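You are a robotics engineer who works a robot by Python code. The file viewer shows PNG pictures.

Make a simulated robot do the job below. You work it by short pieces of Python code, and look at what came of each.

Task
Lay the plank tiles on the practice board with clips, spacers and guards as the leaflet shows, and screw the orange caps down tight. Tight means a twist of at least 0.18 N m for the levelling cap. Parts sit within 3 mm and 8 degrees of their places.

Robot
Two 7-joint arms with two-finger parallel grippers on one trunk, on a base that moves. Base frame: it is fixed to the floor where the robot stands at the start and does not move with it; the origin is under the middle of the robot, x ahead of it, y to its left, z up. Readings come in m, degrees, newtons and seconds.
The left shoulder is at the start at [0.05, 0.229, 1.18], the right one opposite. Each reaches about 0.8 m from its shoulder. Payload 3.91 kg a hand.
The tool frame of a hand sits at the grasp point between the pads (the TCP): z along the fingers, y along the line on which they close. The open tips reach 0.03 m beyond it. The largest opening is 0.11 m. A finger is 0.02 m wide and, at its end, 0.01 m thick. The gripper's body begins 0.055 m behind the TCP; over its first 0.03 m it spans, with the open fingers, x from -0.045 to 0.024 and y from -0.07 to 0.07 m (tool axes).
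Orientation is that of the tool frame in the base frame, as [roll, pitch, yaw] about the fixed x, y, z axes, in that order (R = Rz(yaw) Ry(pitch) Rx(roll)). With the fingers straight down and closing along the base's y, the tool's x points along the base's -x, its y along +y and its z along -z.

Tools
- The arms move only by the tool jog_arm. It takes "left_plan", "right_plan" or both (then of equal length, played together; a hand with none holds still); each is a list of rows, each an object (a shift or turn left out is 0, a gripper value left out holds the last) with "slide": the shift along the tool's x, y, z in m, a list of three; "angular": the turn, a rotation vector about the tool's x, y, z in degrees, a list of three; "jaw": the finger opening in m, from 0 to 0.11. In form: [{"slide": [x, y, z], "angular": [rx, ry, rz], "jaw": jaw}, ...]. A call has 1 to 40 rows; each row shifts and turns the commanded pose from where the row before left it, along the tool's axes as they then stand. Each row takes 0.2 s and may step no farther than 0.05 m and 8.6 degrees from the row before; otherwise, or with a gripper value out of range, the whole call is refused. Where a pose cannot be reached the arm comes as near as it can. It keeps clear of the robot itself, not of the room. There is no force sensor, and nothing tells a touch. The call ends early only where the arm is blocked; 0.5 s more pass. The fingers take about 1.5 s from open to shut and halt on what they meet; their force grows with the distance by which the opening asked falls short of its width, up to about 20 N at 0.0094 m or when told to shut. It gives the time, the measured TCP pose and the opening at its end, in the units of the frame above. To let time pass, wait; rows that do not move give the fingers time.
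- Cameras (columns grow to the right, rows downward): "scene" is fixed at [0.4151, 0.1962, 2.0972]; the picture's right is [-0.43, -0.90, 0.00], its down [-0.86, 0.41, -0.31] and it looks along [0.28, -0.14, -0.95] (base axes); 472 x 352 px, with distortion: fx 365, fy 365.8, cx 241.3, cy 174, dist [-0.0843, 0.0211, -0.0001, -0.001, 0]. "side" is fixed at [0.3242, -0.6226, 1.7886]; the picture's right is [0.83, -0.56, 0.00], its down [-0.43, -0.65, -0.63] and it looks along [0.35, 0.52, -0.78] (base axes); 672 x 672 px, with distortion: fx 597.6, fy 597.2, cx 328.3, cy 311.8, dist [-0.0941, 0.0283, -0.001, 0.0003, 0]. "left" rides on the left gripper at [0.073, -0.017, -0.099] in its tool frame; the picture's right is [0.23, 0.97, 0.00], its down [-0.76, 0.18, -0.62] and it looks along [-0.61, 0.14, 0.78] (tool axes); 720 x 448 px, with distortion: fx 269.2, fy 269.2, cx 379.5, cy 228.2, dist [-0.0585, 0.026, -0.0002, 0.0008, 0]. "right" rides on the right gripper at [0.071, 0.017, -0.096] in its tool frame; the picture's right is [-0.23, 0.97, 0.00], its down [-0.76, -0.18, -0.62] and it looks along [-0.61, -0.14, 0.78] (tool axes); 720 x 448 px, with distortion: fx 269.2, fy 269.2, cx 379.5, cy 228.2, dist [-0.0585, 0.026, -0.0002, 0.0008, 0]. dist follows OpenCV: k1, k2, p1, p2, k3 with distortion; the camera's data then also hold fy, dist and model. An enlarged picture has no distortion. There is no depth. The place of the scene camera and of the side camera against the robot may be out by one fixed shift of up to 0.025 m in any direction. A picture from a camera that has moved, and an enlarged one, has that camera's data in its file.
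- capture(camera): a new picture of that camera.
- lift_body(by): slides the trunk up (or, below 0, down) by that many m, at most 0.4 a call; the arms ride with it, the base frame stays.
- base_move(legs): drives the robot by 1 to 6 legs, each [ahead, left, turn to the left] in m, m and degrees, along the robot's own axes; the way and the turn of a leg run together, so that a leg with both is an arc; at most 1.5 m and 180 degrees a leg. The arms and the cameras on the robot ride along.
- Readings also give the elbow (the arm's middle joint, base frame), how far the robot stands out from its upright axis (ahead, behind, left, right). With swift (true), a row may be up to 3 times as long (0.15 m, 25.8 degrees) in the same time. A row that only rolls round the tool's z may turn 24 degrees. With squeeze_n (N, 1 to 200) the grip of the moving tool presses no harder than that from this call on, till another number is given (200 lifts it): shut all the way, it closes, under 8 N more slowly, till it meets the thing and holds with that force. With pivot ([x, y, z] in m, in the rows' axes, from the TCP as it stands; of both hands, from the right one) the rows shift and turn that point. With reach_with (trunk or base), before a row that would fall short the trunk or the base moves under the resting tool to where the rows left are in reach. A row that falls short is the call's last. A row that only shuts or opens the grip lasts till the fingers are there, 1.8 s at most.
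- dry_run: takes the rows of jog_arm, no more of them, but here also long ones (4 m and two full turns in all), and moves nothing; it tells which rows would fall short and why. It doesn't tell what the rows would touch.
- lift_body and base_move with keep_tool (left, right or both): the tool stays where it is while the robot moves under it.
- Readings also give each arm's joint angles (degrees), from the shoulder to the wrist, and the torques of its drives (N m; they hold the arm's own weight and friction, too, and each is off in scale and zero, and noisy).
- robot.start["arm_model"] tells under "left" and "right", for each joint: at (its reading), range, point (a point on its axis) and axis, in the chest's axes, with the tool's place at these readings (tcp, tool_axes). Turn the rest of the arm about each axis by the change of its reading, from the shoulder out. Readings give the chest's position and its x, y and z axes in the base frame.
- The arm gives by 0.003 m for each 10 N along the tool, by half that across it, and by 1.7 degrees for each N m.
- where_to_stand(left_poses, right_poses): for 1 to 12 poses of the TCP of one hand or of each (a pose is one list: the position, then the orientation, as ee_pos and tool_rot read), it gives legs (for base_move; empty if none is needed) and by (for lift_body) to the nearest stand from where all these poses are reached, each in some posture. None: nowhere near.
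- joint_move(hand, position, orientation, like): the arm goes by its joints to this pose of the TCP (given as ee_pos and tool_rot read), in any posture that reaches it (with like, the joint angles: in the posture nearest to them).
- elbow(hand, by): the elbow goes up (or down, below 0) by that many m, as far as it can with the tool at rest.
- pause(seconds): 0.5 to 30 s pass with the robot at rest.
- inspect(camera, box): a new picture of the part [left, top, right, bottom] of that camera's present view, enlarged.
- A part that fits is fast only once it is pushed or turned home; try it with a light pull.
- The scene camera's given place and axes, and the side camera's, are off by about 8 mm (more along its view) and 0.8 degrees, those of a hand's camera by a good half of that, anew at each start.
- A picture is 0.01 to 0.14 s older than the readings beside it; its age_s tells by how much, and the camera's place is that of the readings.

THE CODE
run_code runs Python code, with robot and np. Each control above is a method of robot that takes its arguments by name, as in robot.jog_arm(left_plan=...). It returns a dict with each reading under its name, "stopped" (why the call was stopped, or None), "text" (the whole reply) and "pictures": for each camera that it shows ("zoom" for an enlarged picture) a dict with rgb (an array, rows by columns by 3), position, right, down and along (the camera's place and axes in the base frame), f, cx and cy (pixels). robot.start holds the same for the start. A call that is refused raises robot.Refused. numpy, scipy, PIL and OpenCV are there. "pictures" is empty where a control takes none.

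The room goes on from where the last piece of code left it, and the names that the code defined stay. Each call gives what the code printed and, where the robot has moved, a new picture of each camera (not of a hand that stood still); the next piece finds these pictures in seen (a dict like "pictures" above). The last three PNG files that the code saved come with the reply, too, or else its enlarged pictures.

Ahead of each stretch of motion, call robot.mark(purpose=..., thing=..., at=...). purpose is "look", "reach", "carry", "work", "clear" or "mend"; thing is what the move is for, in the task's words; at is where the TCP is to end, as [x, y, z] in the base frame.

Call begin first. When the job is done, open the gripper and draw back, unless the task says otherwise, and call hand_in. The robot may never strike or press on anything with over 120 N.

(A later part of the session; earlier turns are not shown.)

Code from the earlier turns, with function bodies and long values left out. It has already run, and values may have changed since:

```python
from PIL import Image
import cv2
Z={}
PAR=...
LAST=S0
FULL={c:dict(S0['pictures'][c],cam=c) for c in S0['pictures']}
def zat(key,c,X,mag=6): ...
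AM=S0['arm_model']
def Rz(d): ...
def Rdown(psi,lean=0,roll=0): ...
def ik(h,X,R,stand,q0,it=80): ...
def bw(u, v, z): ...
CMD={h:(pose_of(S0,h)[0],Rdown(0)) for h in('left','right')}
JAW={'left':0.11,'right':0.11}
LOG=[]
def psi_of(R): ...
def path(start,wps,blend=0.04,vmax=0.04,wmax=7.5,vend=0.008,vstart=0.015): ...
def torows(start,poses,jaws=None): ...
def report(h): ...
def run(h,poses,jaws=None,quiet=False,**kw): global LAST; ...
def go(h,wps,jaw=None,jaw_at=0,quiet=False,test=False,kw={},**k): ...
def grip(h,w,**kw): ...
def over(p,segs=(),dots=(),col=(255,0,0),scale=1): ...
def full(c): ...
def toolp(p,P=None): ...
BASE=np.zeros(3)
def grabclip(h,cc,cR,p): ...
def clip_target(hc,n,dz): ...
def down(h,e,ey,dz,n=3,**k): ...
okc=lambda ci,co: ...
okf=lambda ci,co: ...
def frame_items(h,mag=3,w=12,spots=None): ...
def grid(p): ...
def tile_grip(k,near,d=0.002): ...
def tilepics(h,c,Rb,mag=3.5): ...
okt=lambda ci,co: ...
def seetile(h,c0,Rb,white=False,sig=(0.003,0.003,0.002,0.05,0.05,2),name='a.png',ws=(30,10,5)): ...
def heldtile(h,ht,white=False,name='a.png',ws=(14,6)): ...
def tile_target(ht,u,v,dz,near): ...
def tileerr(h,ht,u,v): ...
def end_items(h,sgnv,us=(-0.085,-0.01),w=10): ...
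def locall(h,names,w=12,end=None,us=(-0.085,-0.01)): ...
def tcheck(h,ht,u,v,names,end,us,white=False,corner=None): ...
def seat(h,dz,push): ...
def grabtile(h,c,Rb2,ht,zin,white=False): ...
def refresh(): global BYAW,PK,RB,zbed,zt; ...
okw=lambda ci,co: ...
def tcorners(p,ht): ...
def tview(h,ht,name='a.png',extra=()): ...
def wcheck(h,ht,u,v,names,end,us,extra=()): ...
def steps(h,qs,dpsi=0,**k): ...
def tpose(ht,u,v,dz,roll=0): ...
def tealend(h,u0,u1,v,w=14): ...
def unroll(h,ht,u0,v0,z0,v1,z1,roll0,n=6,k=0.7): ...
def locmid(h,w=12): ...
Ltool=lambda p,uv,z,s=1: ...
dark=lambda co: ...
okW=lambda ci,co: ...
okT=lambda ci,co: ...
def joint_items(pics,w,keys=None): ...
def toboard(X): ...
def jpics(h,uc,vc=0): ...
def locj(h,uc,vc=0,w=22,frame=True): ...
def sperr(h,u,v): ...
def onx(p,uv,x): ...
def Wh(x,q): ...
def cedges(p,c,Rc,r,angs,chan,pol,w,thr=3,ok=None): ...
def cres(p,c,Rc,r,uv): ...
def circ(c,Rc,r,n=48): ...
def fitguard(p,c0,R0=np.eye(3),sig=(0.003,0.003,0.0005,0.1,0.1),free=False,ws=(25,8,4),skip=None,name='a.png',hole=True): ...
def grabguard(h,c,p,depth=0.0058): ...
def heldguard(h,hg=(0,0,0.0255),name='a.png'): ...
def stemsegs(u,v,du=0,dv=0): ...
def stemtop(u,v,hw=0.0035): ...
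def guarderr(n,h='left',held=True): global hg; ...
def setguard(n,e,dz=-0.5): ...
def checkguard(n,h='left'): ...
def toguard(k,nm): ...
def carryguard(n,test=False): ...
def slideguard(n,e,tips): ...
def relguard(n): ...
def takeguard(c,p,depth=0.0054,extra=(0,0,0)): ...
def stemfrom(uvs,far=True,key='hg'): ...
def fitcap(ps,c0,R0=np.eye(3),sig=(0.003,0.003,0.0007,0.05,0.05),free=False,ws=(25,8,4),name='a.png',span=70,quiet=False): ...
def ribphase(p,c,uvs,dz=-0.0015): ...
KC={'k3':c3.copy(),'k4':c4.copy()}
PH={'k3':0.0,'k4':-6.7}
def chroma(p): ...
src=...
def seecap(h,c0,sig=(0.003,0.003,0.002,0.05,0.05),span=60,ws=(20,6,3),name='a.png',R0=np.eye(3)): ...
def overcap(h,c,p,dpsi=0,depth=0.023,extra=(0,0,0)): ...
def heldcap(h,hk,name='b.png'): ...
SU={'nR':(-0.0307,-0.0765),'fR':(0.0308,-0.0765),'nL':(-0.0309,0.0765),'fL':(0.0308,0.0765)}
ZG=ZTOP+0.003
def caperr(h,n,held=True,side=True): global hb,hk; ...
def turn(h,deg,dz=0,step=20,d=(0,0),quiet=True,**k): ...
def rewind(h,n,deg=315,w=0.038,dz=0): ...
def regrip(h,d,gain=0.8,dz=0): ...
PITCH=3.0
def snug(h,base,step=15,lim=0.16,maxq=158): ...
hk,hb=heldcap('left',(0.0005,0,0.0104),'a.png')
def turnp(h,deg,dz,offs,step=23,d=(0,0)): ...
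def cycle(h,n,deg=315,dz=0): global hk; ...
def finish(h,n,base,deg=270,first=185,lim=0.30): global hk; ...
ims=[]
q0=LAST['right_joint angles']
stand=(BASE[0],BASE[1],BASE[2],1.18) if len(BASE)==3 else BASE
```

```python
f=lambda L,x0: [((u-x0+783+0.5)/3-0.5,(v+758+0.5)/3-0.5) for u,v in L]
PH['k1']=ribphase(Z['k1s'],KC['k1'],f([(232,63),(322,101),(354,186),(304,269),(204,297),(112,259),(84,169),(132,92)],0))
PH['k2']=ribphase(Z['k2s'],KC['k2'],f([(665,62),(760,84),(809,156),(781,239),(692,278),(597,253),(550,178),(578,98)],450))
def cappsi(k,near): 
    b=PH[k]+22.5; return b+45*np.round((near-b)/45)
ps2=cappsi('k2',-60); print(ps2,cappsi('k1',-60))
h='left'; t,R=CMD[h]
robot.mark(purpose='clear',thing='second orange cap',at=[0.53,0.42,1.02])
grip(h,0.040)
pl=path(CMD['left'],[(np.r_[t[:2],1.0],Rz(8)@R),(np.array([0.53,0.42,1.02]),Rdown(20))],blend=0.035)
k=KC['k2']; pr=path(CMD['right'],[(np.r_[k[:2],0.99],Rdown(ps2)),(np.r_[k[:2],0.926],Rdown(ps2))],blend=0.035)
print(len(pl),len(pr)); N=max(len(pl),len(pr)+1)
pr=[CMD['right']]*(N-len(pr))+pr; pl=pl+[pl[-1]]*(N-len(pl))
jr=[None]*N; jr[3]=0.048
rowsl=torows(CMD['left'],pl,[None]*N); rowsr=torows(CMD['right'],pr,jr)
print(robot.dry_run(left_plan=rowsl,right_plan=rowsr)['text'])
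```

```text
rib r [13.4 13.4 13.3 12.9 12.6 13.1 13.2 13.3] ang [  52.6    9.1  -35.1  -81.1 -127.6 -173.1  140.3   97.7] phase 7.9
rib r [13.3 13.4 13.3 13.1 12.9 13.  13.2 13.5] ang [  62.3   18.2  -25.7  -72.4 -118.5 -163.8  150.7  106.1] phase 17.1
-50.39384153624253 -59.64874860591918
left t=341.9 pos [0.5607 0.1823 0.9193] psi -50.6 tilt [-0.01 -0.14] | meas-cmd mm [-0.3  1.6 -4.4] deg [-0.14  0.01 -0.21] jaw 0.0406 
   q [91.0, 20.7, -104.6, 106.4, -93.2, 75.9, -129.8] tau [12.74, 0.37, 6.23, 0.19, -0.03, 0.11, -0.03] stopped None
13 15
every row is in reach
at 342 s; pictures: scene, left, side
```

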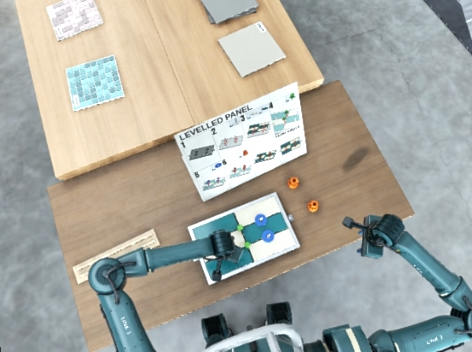

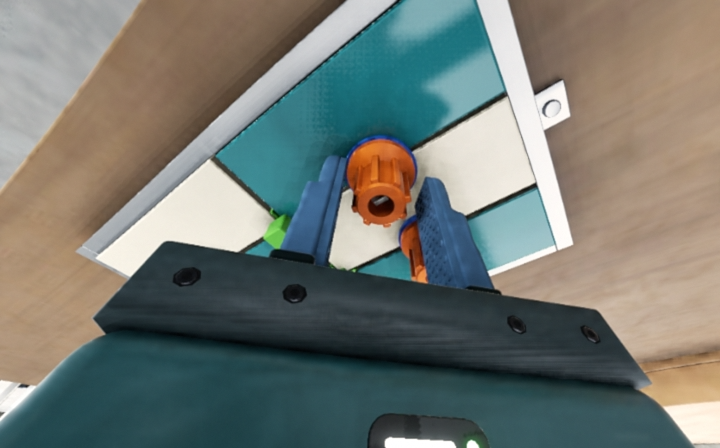

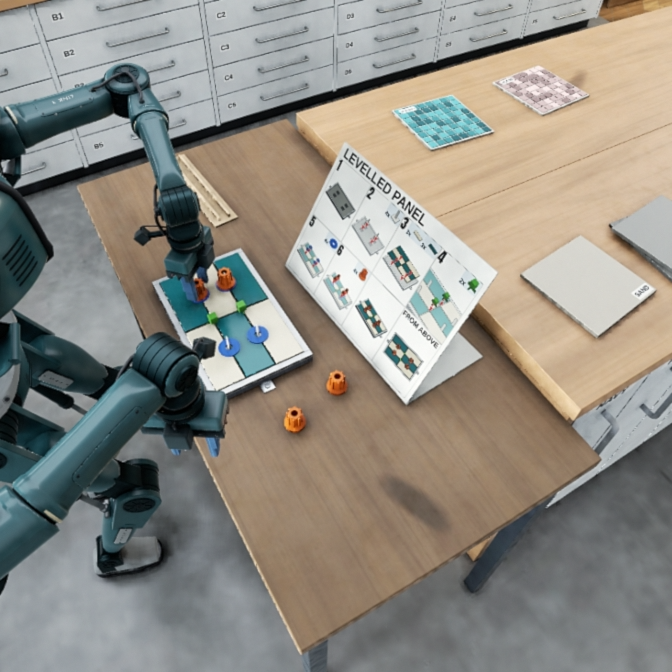

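```python
robot.mark(purpose='reach',thing='third orange cap (left hand draws back)',at=[k[0],k[1],0.894])
r=robot.jog_arm(left_plan=rowsl,right_plan=rowsr); LAST=r; LOG.append(r); CMD['left']=pl[-1]; CMD['right']=pr[-1]; JAW['right']=0.048
print(r['stopped']); report('left'); report('right')
c,Rc,p=seecap('right',k,name='a.png')
```

```text
None
left t=345.5 pos [0.5278 0.4199 1.0155] psi 19.9 tilt [-0.12 -0.26] | meas-cmd mm [-2.2 -0.1 -4.5] deg [-0.26  0.12 -0.1 ] jaw 0.0406 
   q [108.0, 73.3, -103.3, 139.8, -83.6, 88.5, -79.4] tau [6.91, -2.64, 4.66, -0.39, -0.07, -0.01, -0.07] stopped None
right t=345.5 pos [ 0.6803 -0.1466  0.9275] psi -50.5 tilt [-0.1   0.44] | meas-cmd mm [-0.9 -2.6  1.5] deg [ 0.44  0.1  -0.11] jaw 0.0476 
   q [81.5, 33.6, -86.5, 62.8, -95.5, 85.8, -115.1] tau [15.04, -1.9, 5.27, 1.31, -0.01, 0.0, 0.12] stopped None
cap [ 0.6819 -0.1433  0.8847] d mm [0.71 0.67 0.05] tilt [0.   0.24] rf,rb,H [19.    6.33 35.  ] n [41, 45] med 0.15 sd [0.07 0.12 0.27]
  cap top in tool mm [ 1.61  3.06 43.08] bottom [ 1.5   2.85 78.08]
at 346 s; pictures: scene, right, left, side, a.png
```

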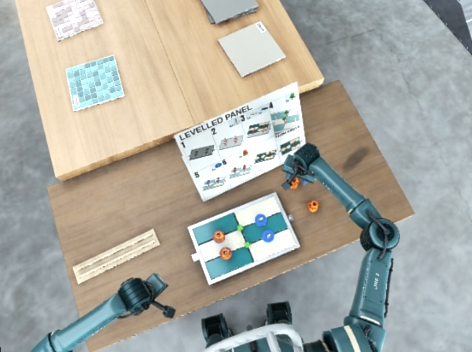

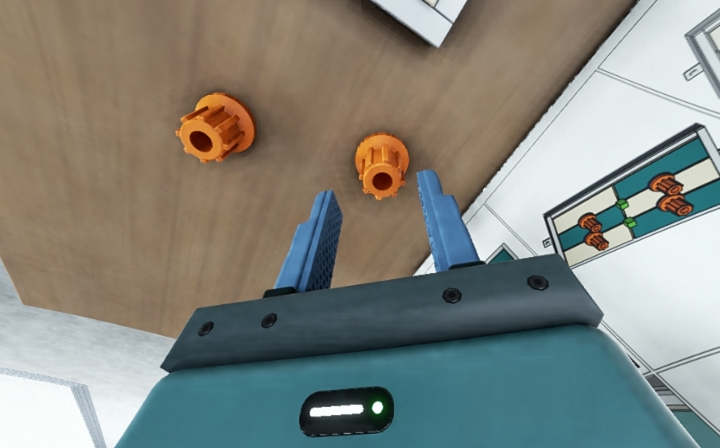

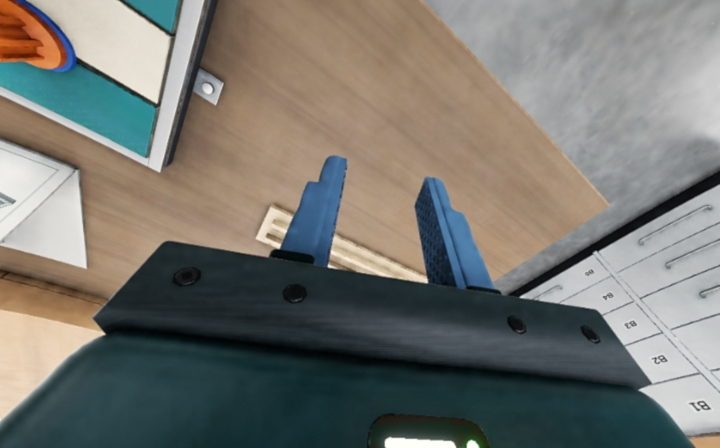

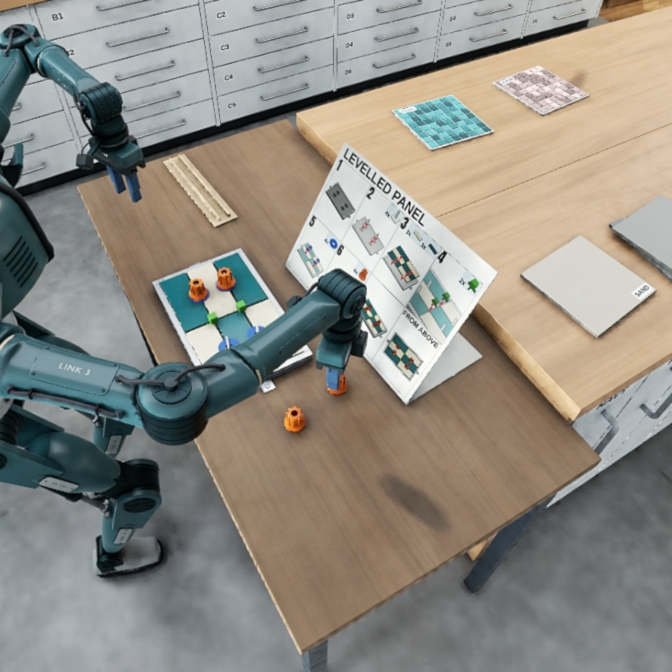

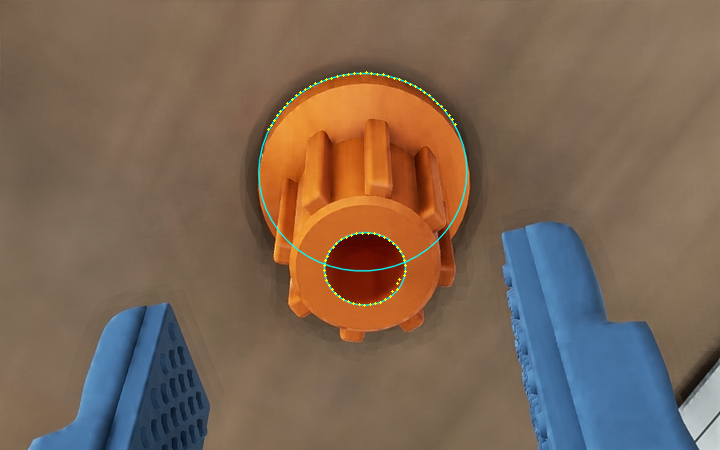

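```python
c,Rc,p=overcap('right',c,p,0,extra=(-0.0003,-0.001,0))
```

```text
to go [  1.    2.4 -34.4]
right t=346.6 pos [ 0.6821 -0.1429  0.8914] psi -50.5 tilt [-0.18  0.37] | meas-cmd mm [-0.1 -1.4 -0.2] deg [ 0.37  0.18 -0.11] jaw 0.0419 
   q [78.2, 32.0, -87.3, 60.5, -96.7, 82.1, -115.5] tau [15.42, -1.94, 5.33, 1.44, -0.05, -0.03, 0.12] stopped None
cap [ 0.6824 -0.1442  0.8837] d mm [ 0.47 -0.84 -1.01] tilt [0.   0.24] rf,rb,H [19.    6.33 35.  ] n [41, 45] med 0.21 sd [0.06 0.11 0.18]
  cap top in tool mm [-0.95 -0.7   6.95] bottom [-1.09 -0.85 41.95]
at 347 s; pictures: scene, right, side, a.png
```

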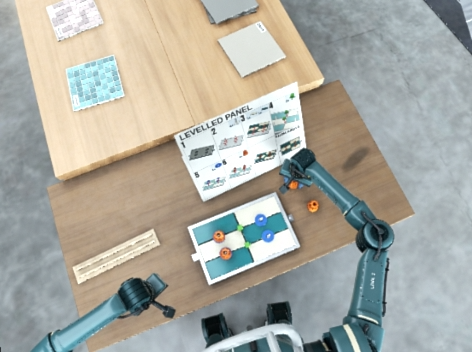

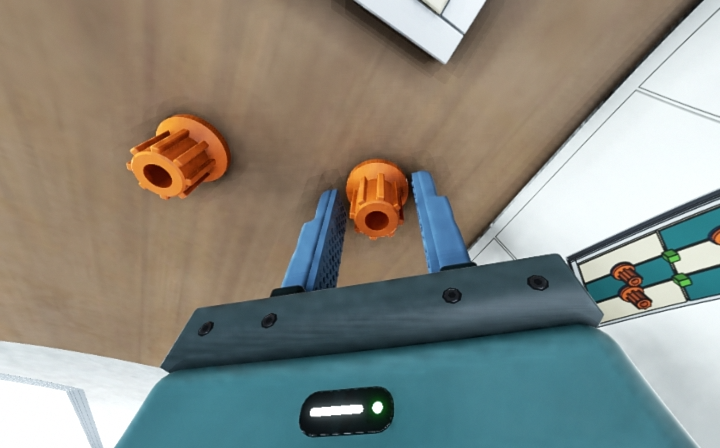

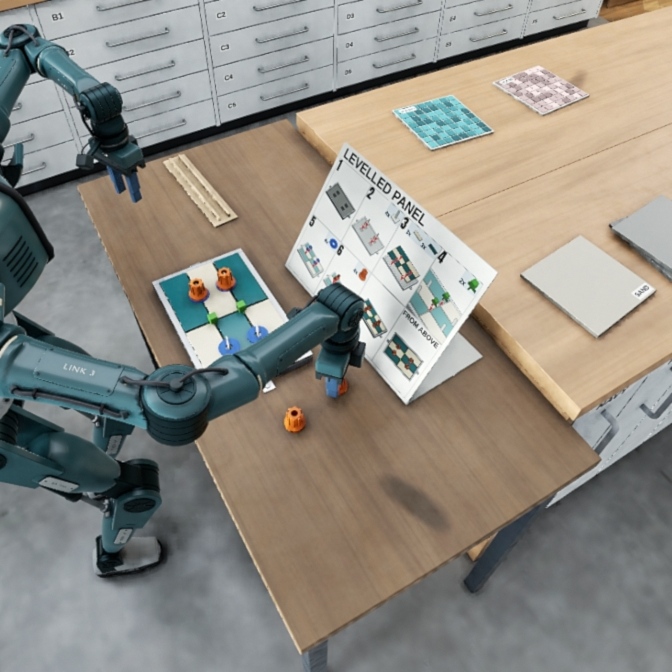

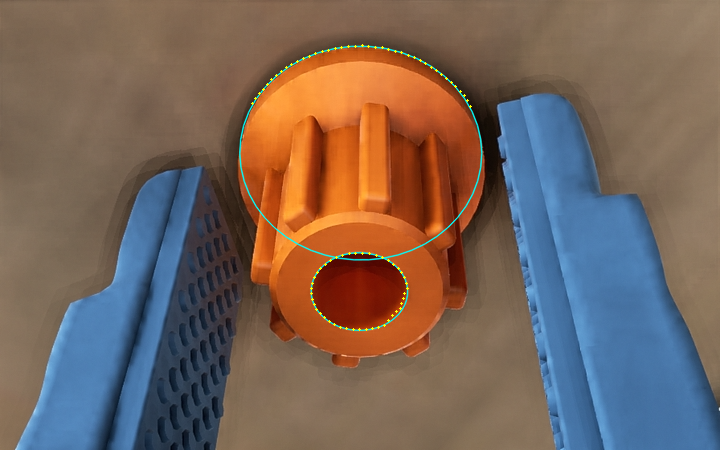

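```python
src=src.replace("(0.6,0.4,0)","(0.1,0.9,0.3)"); exec(src)
h='right'; grip(h,0.0,squeeze_n=200)
hk,hb=heldcap(h,(-0.001,0,0.007),'c.png')
t,R=CMD[h]; n='fR'
X=bw(*SU[n],0.9565)
wps=[(np.r_[t[:2],0.985],Rz(10)@R),(np.r_[X[:2],0.988],Rdown(24)),(X,Rdown(24))]
go(h,wps,blend=0.03,vstart=0.008,test=True)
robot.mark(purpose='carry',thing='third orange cap onto the far right stem',at=list(bw(*SU[n],0.930)))
go(h,wps,blend=0.03,vstart=0.008)
e=caperr(h,n)
```

```text
right t=347.4 pos [ 0.6821 -0.1428  0.8915] psi -50.5 tilt [-0.18  0.37] | meas-cmd mm [-0.1 -1.3 -0.1] deg [ 0.37  0.18 -0.11] jaw 0.0261 
   q [78.2, 32.0, -87.3, 60.5, -96.7, 82.0, -115.5] tau [15.3, -1.86, 5.0, 1.54, 0.0, 0.03, 0.09] stopped None
cap [ 0.6829 -0.1437  0.8837] d mm [-0.11 -0.05 -0.03] tilt [-0.29  0.14] rf,rb,H [19.    6.33 35.  ] n [31, 45] med 0.13 sd [0.08 0.16 0.25]
  cap top in tool mm [-0.97 -0.12  7.03] bottom [-1.05 -0.3  42.03]
15 rows
every row is in reach
right t=350.9 pos [0.6104 0.0235 0.9587] psi 23.8 tilt [0.09 0.04] | meas-cmd mm [-0.1  0.2  2.2] deg [ 0.04 -0.09 -0.2 ] jaw 0.0261 
   q [83.5, 30.5, -87.1, 94.6, -95.6, 90.0, -154.6] tau [13.76, -2.51, 6.05, 1.13, 0.0, 0.01, 0.13] stopped None
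locate: n 74 med|r| 0.05 d mm [-1.49  0.69  0.27] deg [0.02 0.03 0.07] sd [0.47 0.33 0.31]
held top [-1.03 -0.12  7.1 ] bottom [-1.2  -0.12 42.1 ] | to go [-0.64 -0.75] above guard 40.90
at 351 s; pictures: scene, right, side, c.png, b.png, a.png
```

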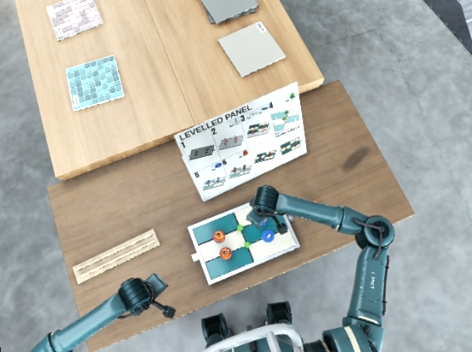

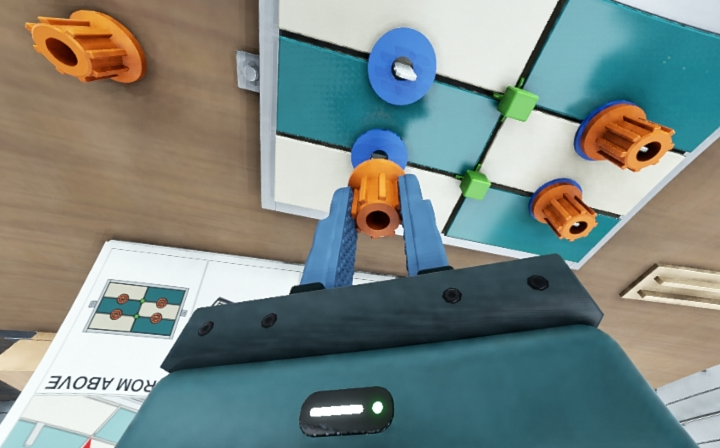

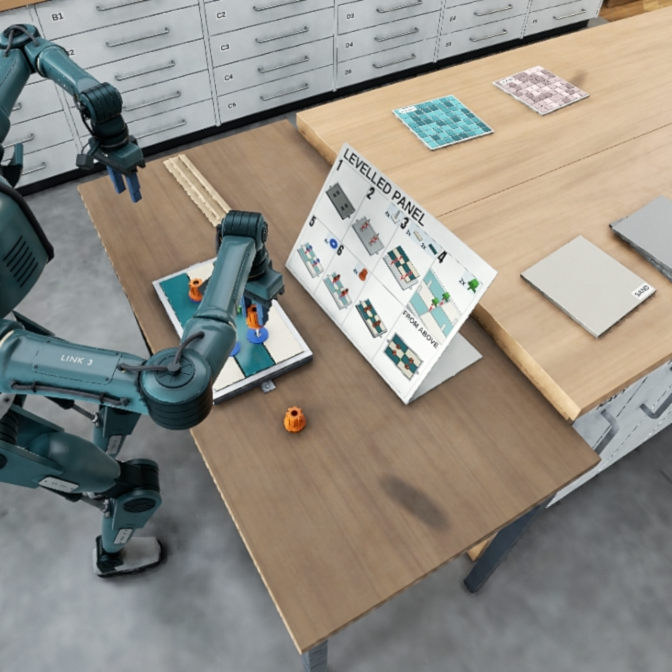

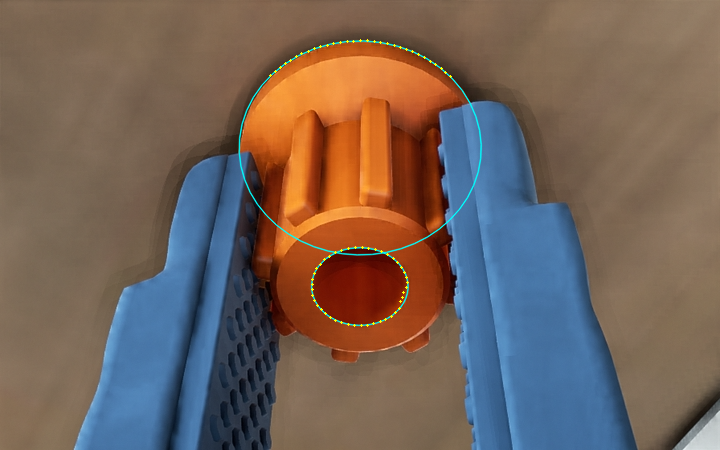

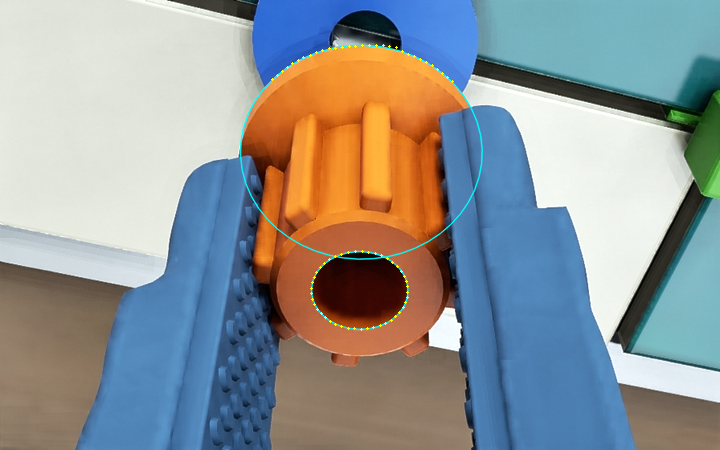

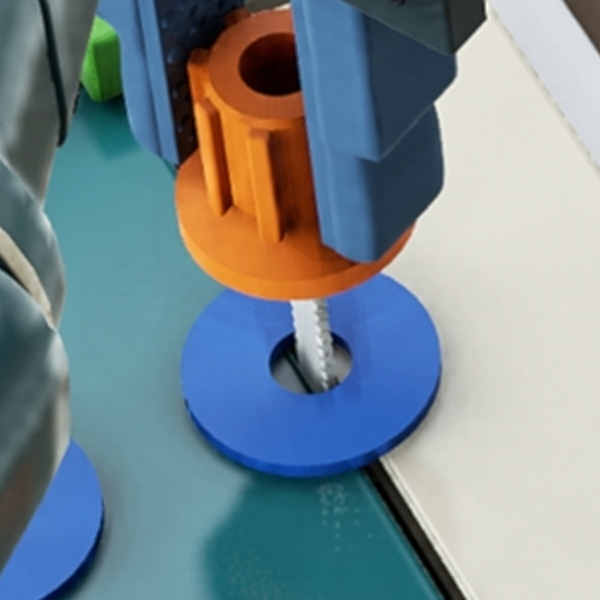

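```python
p=zat('t','right',bw(*SU['nR'],0.895),6); Image.fromarray(over(p,stemtop(*SU['nR']))).save('c.png')
steps('right',[(-0.5,-0.6,-4),(-0.5,-0.6,-9),(-0.5,-0.6,-13)],0)
e=caperr('right','fR')
```

```text
right t=351.9 pos [0.6115 0.0219 0.9451] psi 23.6 tilt [-0.  0.] | meas-cmd mm [ 1.5 -0.9  1.6] deg [ 0.   0.  -0.4] jaw 0.0261 
   q [82.3, 30.6, -87.9, 94.2, -96.8, 88.7, -155.0] tau [13.28, -1.95, 6.24, 1.54, -0.07, -0.04, 0.1] stopped None
locate: n 47 med|r| 0.08 d mm [-0.98 -0.04 -0.75] deg [0.02 0.02 0.13] sd [1.35 0.71 1.64]
held top [-0.97 -0.1   7.02] bottom [-1.08 -0.11 42.02] | to go [-1.42  1.18] above guard 26.41
at 352 s; pictures: scene, right, side, c.png, b.png, a.png
```

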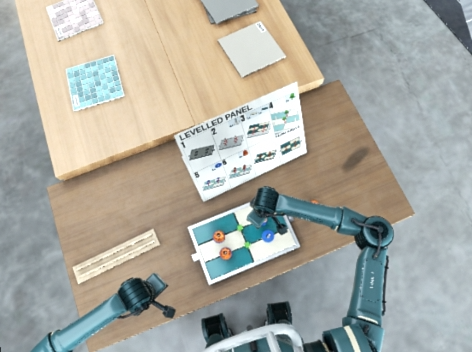

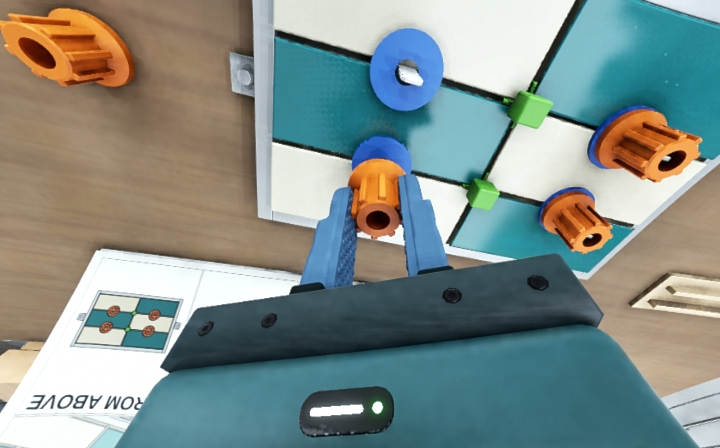

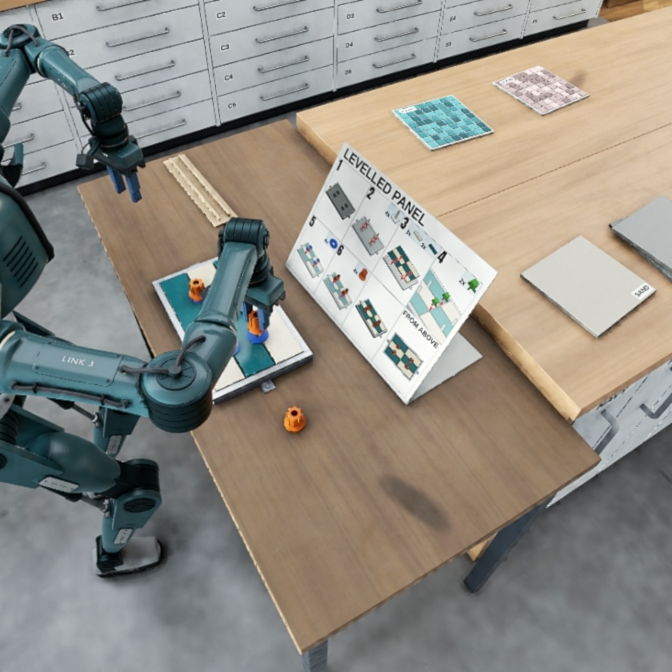

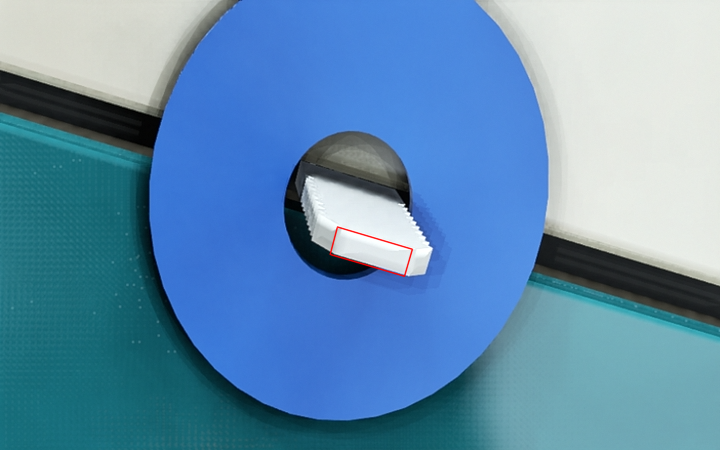

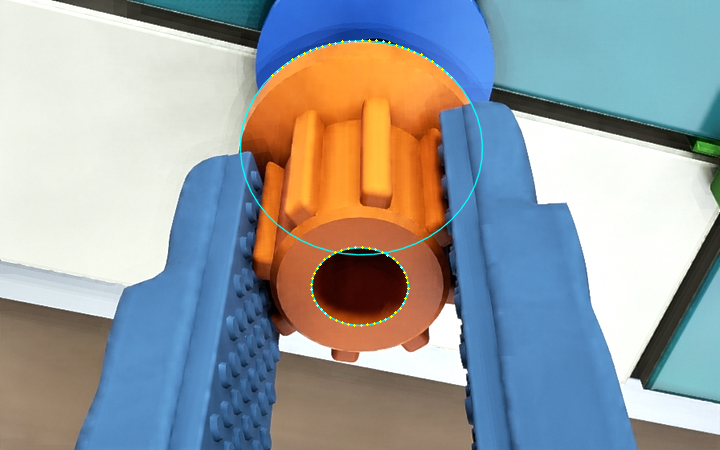

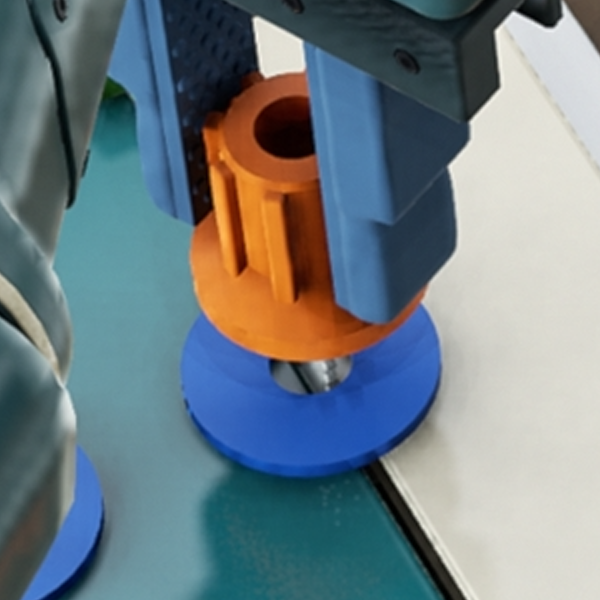

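```python
pref=Z['t'] if False else p
gref,_,_=fitguard(p,bw(-0.0303,-0.0763,0.8765),sig=(0.002,0.002,0.002,0.1,0.1),ws=(14,6,3),hole=False,name='c.png')
print('ref',(toboard(gref)*1e3).round(2))
def bymark(h,n,ref):
    q=zat('t2',h,ref,5); g,_,_=fitguard(q,ref,sig=(0.003,0.003,0.003,0.1,0.1),ws=(20,6,3),hole=False,name='b.png')
    t,R=toolp(q); b=toboard(t+R@hb+(ref-g)); e=np.r_[np.array(SU[n])-b[:2],b[2]-ZG]*1e3
    print('by guard: to go',e[:2].round(2),'above guard %.2f'%e[2]); return e
e=bymark('right','fR',gref)
```

```text
guard [0.5496 0.0274 0.8767] d mm [ 0.04 -0.08  0.25] tilt [-0.    0.01] r,rh,th [21.    6.73  3.  ] n [19, 45] med 0.21 sd [0.05 0.03 0.2 ]
ref [-30.25 -76.38 876.75]
guard [0.5501 0.0271 0.876 ] d mm [ 0.54 -0.3  -0.78] tilt [-0.    0.01] r,rh,th [21.    6.73  3.  ] n [33, 45] med 0.19 sd [0.03 0.03 0.15]
by guard: to go [-0.86  0.91] above guard 27.19
at 352 s; pictures: c.png, b.png
```

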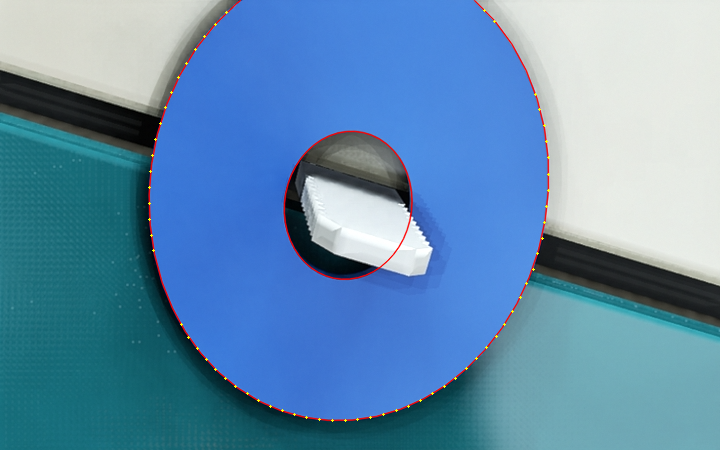

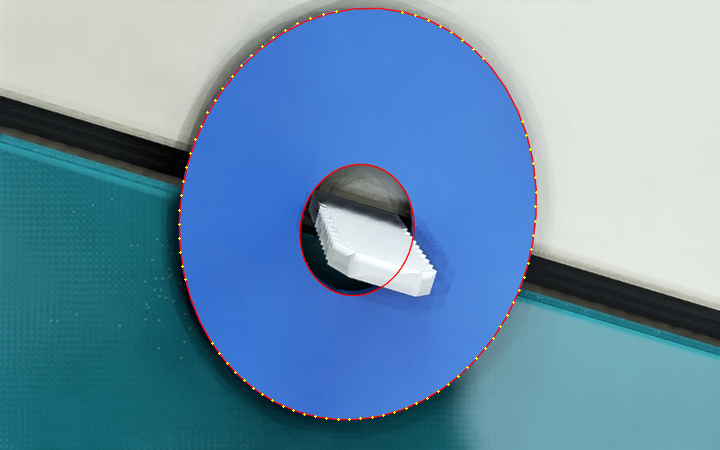

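```python
D=e[2]-12.3+2.3
steps('right',[(-0.7,0.8,-D*f) for f in (0.15,0.45,0.75,0.92,1.0)],0)
e=caperr('right','fR'); e=bymark('right','fR',gref)
```

```text
right t=353.2 pos [0.6099 0.0239 0.931 ] psi 23.8 tilt [-0.06 -0.36] | meas-cmd mm [0.6 0.3 4.7] deg [-0.36  0.06 -0.2 ] jaw 0.0261 
   q [80.9, 30.1, -88.7, 93.7, -98.1, 87.4, -154.8] tau [9.93, -4.16, 4.06, 0.98, -0.17, -0.73, 0.14] stopped None
locate: n 48 med|r| 0.10 d mm [-0.81 -0.42 -0.49] deg [ 0.07  0.03 -0.03] sd [1.35 0.73 1.51]
held top [-0.95 -0.1   6.97] bottom [-0.98 -0.09 41.97] | to go [-0.28 -0.05] above guard 12.11
guard [0.5501 0.0271 0.8761] d mm [ 0.53 -0.27 -0.62] tilt [-0.    0.01] r,rh,th [21.    6.73  3.  ] n [25, 45] med 0.22 sd [0.04 0.03 0.16]
by guard: to go [ 0.26 -0.28] above guard 12.73
at 353 s; pictures: scene, right, side, a.png, b.png
```

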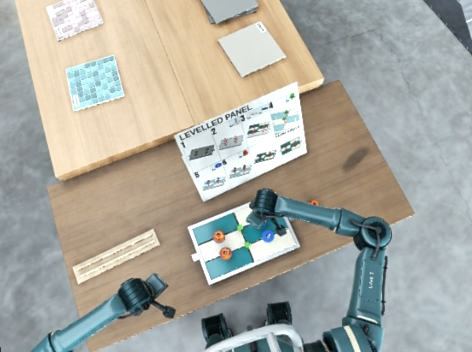

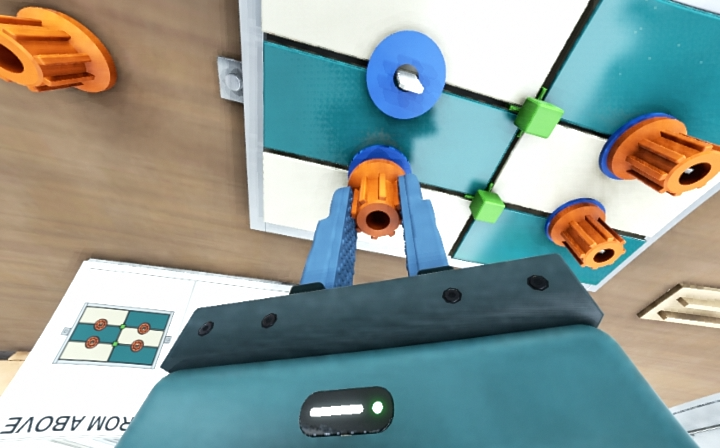

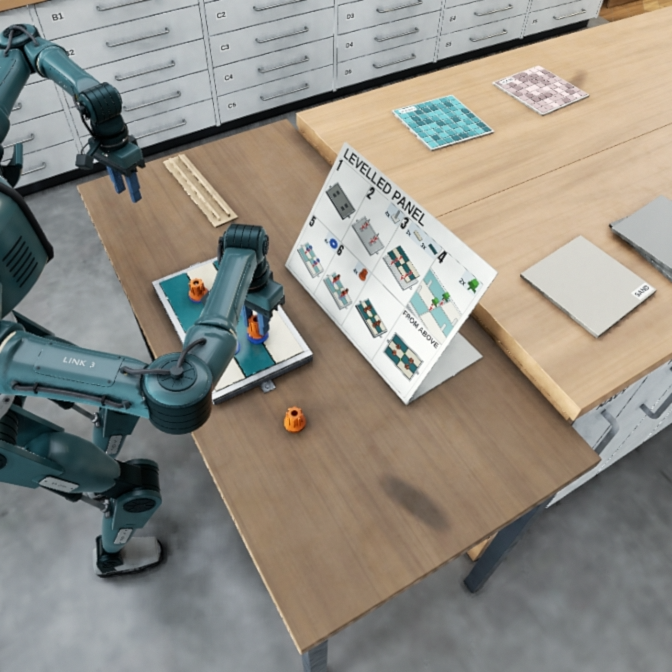

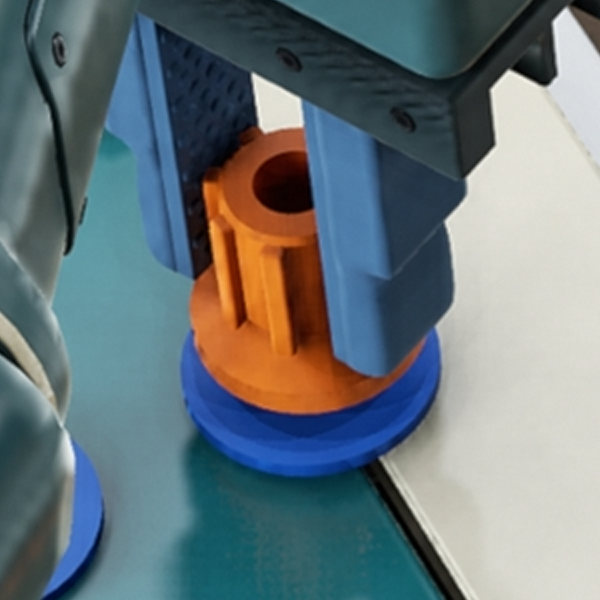

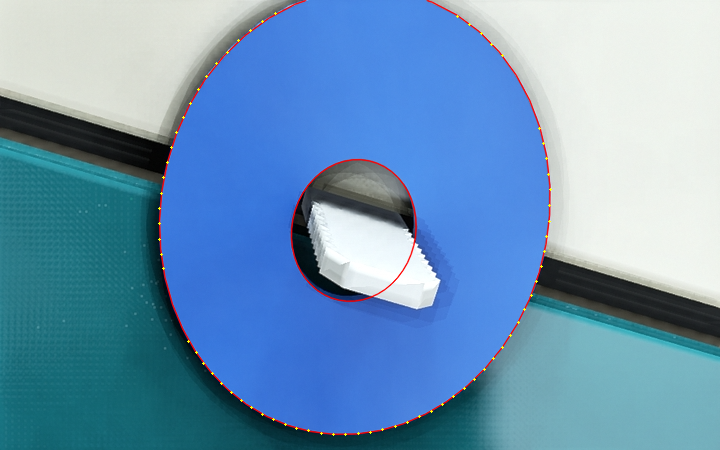

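```python
robot.mark(purpose='work',thing='screw the third orange cap down',at=list(bw(*SU['fR'],0.921)))
run('right',turnp('right',315,0.8,hb))
e=caperr('right','fR')
```

```text
right t=356.4 pos [0.6092 0.0225 0.9263] psi 69.1 tilt [0.16 0.15] | meas-cmd mm [-0.6 -0.5  0.8] deg [ 0.15 -0.16  0.1 ] jaw 0.0261 
   q [65.6, 27.8, -68.5, 93.7, -111.1, 100.1, 156.0] tau [11.14, -2.63, 4.8, 2.22, 0.05, -0.29, 0.22] stopped None
locate: n 73 med|r| 0.07 d mm [-0.65  0.56  1.17] deg [-0.08  0.02  0.03] sd [0.22 0.09 0.08]
held top [-0.97 -0.09  7.01] bottom [-1.02 -0.01 42.01] | to go [ 0.17 -0.21] above guard 10.12
at 356 s; pictures: scene, right, side, b.png, a.png
```

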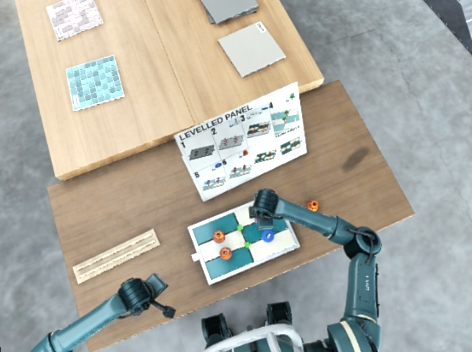

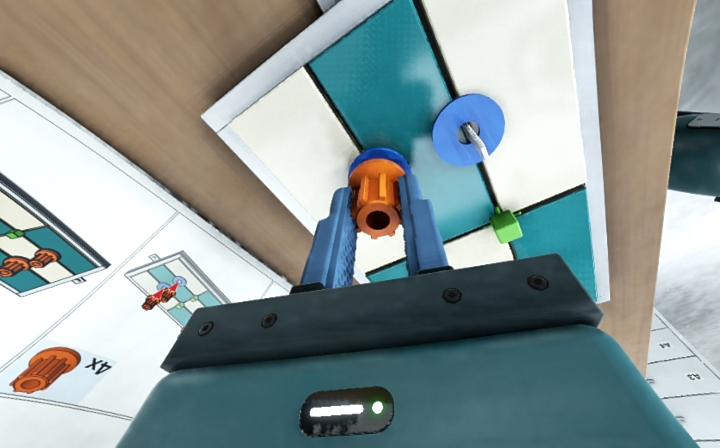

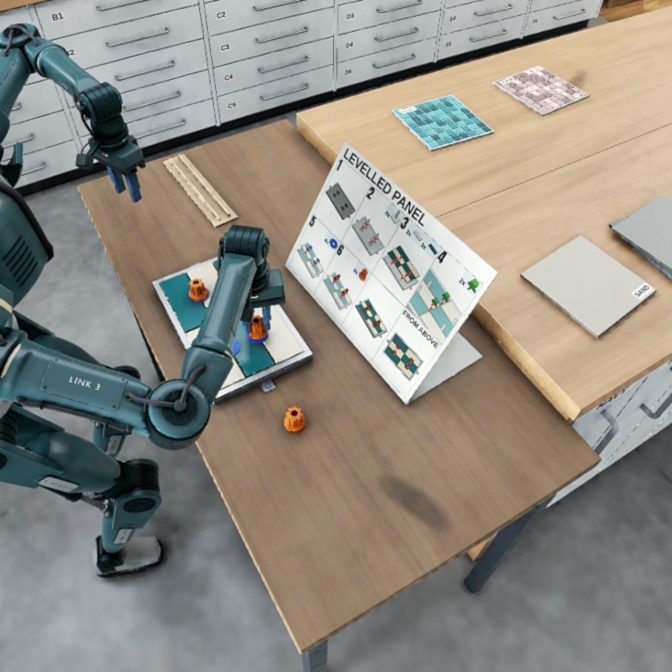

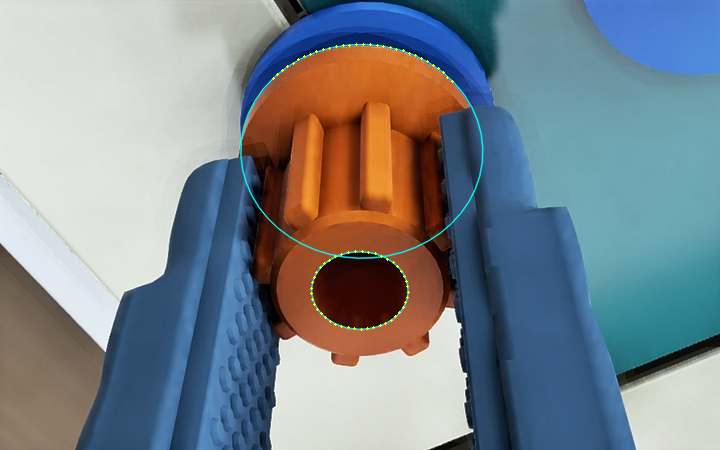

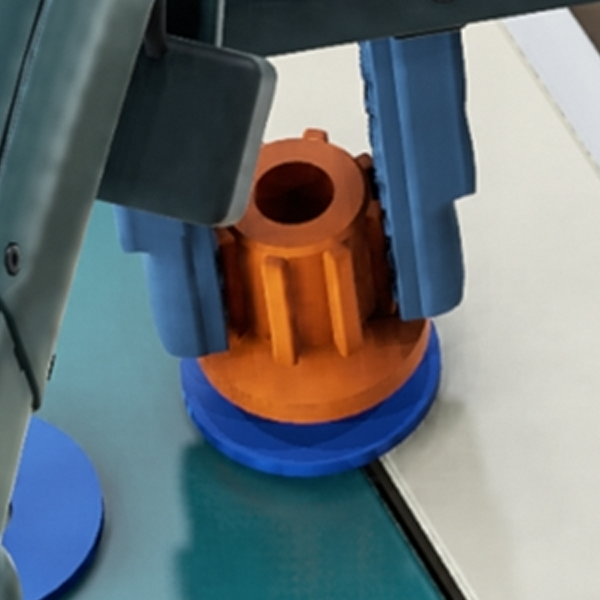

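```python
print(LAST['right_elbow'] if 'right_elbow' in LAST else [k for k in LAST.keys()]); print(AM['right']['rg'])
hk[2]=0.008
e=cycle('right','fR',dz=-2.0)
print(LAST.get('right_elbow'))
```

```text
[0.3866, -0.1749, 1.0718]
[[ -66.  170.]
 [ -23.  147.]
 [-147.  147.]
 [   2.  144.]
 [-164.  164.]
 [-115.  115.]
 [-172.  172.]]
t=360.3 psi 24.0 meas-cmd [ 1.1  1.2 -0.7] rot [ 0.14  0.17 -0.  ] jaw 0.0383 q [80.5, 30.1, -88.9, 93.2, -98.3, 86.8, -155.6] tau [13.62, -1.99, 5.9, 1.18, -0.02, 0.04, 0.14]
locate: n 48 med|r| 0.05 d mm [-0.39 -0.72 -0.02] deg [0.   0.01 0.07] sd [1.29 0.69 1.43]
cap [0.6106 0.0236 0.9212] d mm [-0.89  0.92  2.62] tilt [0.02 0.13] rf,rb,H [19.    6.33 35.  ] n [34, 45] med 0.06 sd [0.16 0.04 0.23]
  cap top in tool mm [0.43 1.21 5.38] bottom [ 0.47  1.15 40.38]
  cap bottom on board [ 30.76 -76.25 886.25] above guard 10.26
  offset [-1.    0.88]
jaw 0.0263 tau7 0.08
t=364.3 psi 68.8 meas-cmd [ 1.3  0.3 -0.5] rot [ 0.22  0.02 -0.2 ] jaw 0.0263 q [65.8, 27.9, -69.2, 93.6, -110.8, 99.4, 156.5] tau [13.19, -2.68, 5.97, 2.59, 0.0, 0.0, 0.1]
locate: n 78 med|r| 0.11 d mm [-0.95 -0.02 -0.41] deg [-0.06  0.02 -0.06] sd [0.22 0.08 0.07]
held top [-0.21 -0.08  5.48] bottom [ 0.01 -0.1  40.48] | to go [0.58 0.11] above guard 7.77
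[0.3868, -0.1767, 1.0729]
at 364 s; pictures: scene, right, side, b.png, a.png
```

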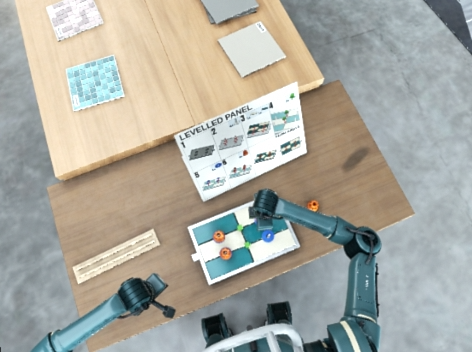

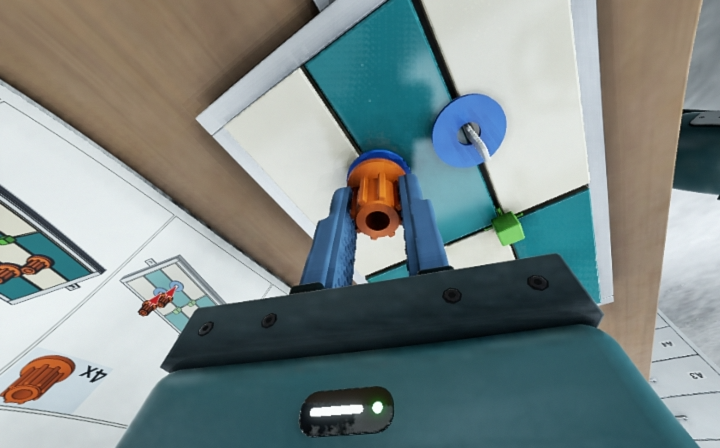

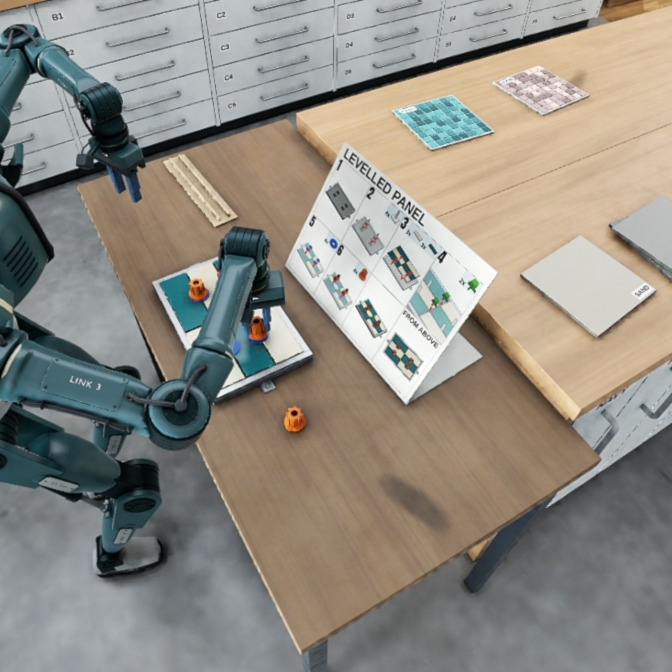

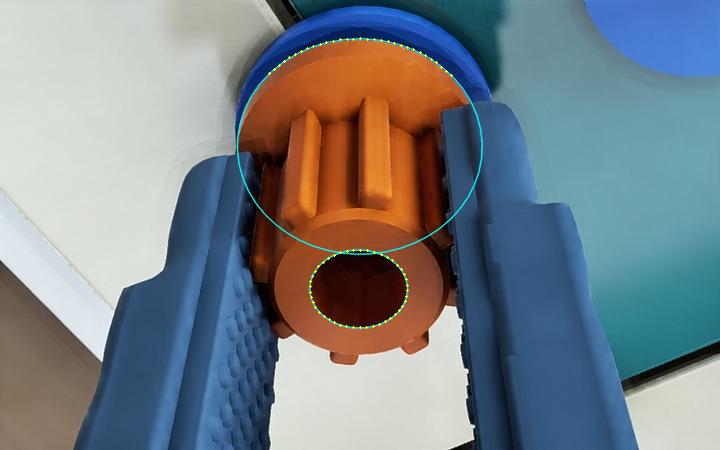

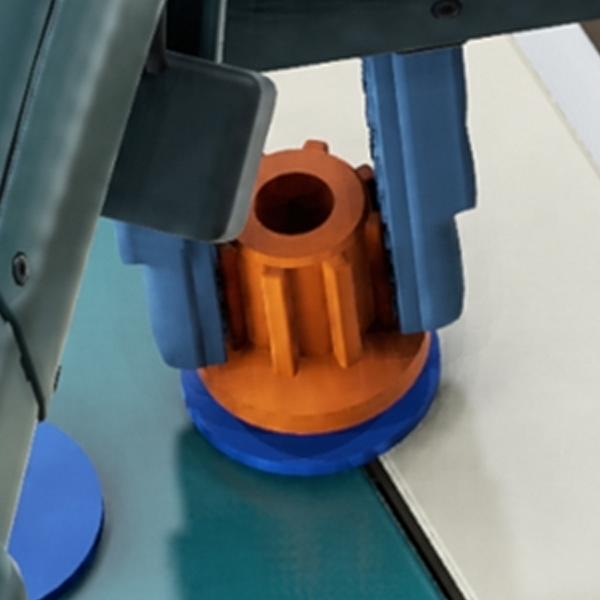

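```python
hk[2]=0.0075
for i in range(2):
    e=cycle('right','fR',dz=-2.5 if i==0 else 0); assert abs(LAST['right_joint torques'][6]-0.14)<0.16
```

```text
t=368.2 psi 23.9 meas-cmd [1.6 0.1 0. ] rot [ 0.14  0.17 -0.1 ] jaw 0.0385 q [80.6, 30.3, -88.9, 93.5, -98.1, 86.9, -155.4] tau [13.83, -2.49, 5.92, 1.9, -0.09, 0.01, 0.12]
locate: n 48 med|r| 0.10 d mm [-0.54 -0.04 -0.46] deg [0.04 0.02 0.04] sd [1.32 0.7  1.45]
cap [0.6106 0.0231 0.9181] d mm [ 0.01  0.52 -0.59] tilt [-0.06  0.16] rf,rb,H [19.    6.33 35.  ] n [34, 45] med 0.08 sd [0.17 0.04 0.24]
  cap top in tool mm [-0.22  0.47  8.09] bottom [-0.18  0.3  43.09]
  cap bottom on board [ 30.85 -76.76 883.1 ] above guard 7.12
  offset [-0.1   0.52]
jaw 0.0262 tau7 0.13
t=372.1 psi 68.6 meas-cmd [-1.  -0.9  0.4] rot [ 0.15 -0.17 -0.4 ] jaw 0.0264 q [66.0, 27.9, -69.7, 93.6, -110.8, 99.2, 157.0] tau [11.53, -2.08, 5.06, 2.72, 0.17, -0.03, 0.15]
locate: n 77 med|r| 0.10 d mm [0.28 0.19 0.52] deg [-0.12  0.01 -0.04] sd [0.22 0.09 0.08]
held top [-0.24 -0.08  9.06] bottom [-0.08 -0.06 44.06] | to go [0.57 0.01] above guard 5.03
t=375.8 psi 24.0 meas-cmd [ 1.5  1.2 -1.9] rot [ 0.1   0.26 -0.  ] jaw 0.0383 q [80.5, 30.0, -89.5, 93.3, -98.2, 86.4, -155.2] tau [13.93, -3.01, 6.06, 1.15, 0.02, 0.09, 0.09]
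locate: n 49 med|r| 0.08 d mm [-0.33 -0.25 -0.18] deg [ 0.04  0.02 -0.01] sd [1.3  0.71 1.4 ]
cap [0.611  0.023  0.9151] d mm [ 0.33 -1.09  1.21] tilt [-0.1   0.11] rf,rb,H [19.    6.33 35.  ] n [34, 45] med 0.06 sd [0.17 0.04 0.24]
  cap top in tool mm [ 0.14 -1.13  7.85] bottom [ 0.11 -1.28 42.85]
  cap bottom on board [ 31.2  -76.9  880.07] above guard 4.09
  offset [ 0.33 -1.09]
jaw 0.0265 tau7 0.11
t=380.1 psi 68.8 meas-cmd [ 1.2  0.4 -1.6] rot [ 0.   0.  -0.2] jaw 0.0265 q [65.3, 27.6, -69.1, 93.4, -111.4, 99.5, 156.3] tau [13.26, -1.79, 5.33, 3.04, -0.11, -0.07, 0.17]
locate: n 76 med|r| 0.11 d mm [-1.73 -0.09  0.51] deg [-0.05  0.02 -0.01] sd [0.22 0.08 0.07]
held top [ 0.08 -0.06  7.9 ] bottom [ 0.1  -0.09 42.9 ] | to go [0.63 0.31] above guard 2.71
at 380 s; pictures: scene, side, b.png, a.png
```

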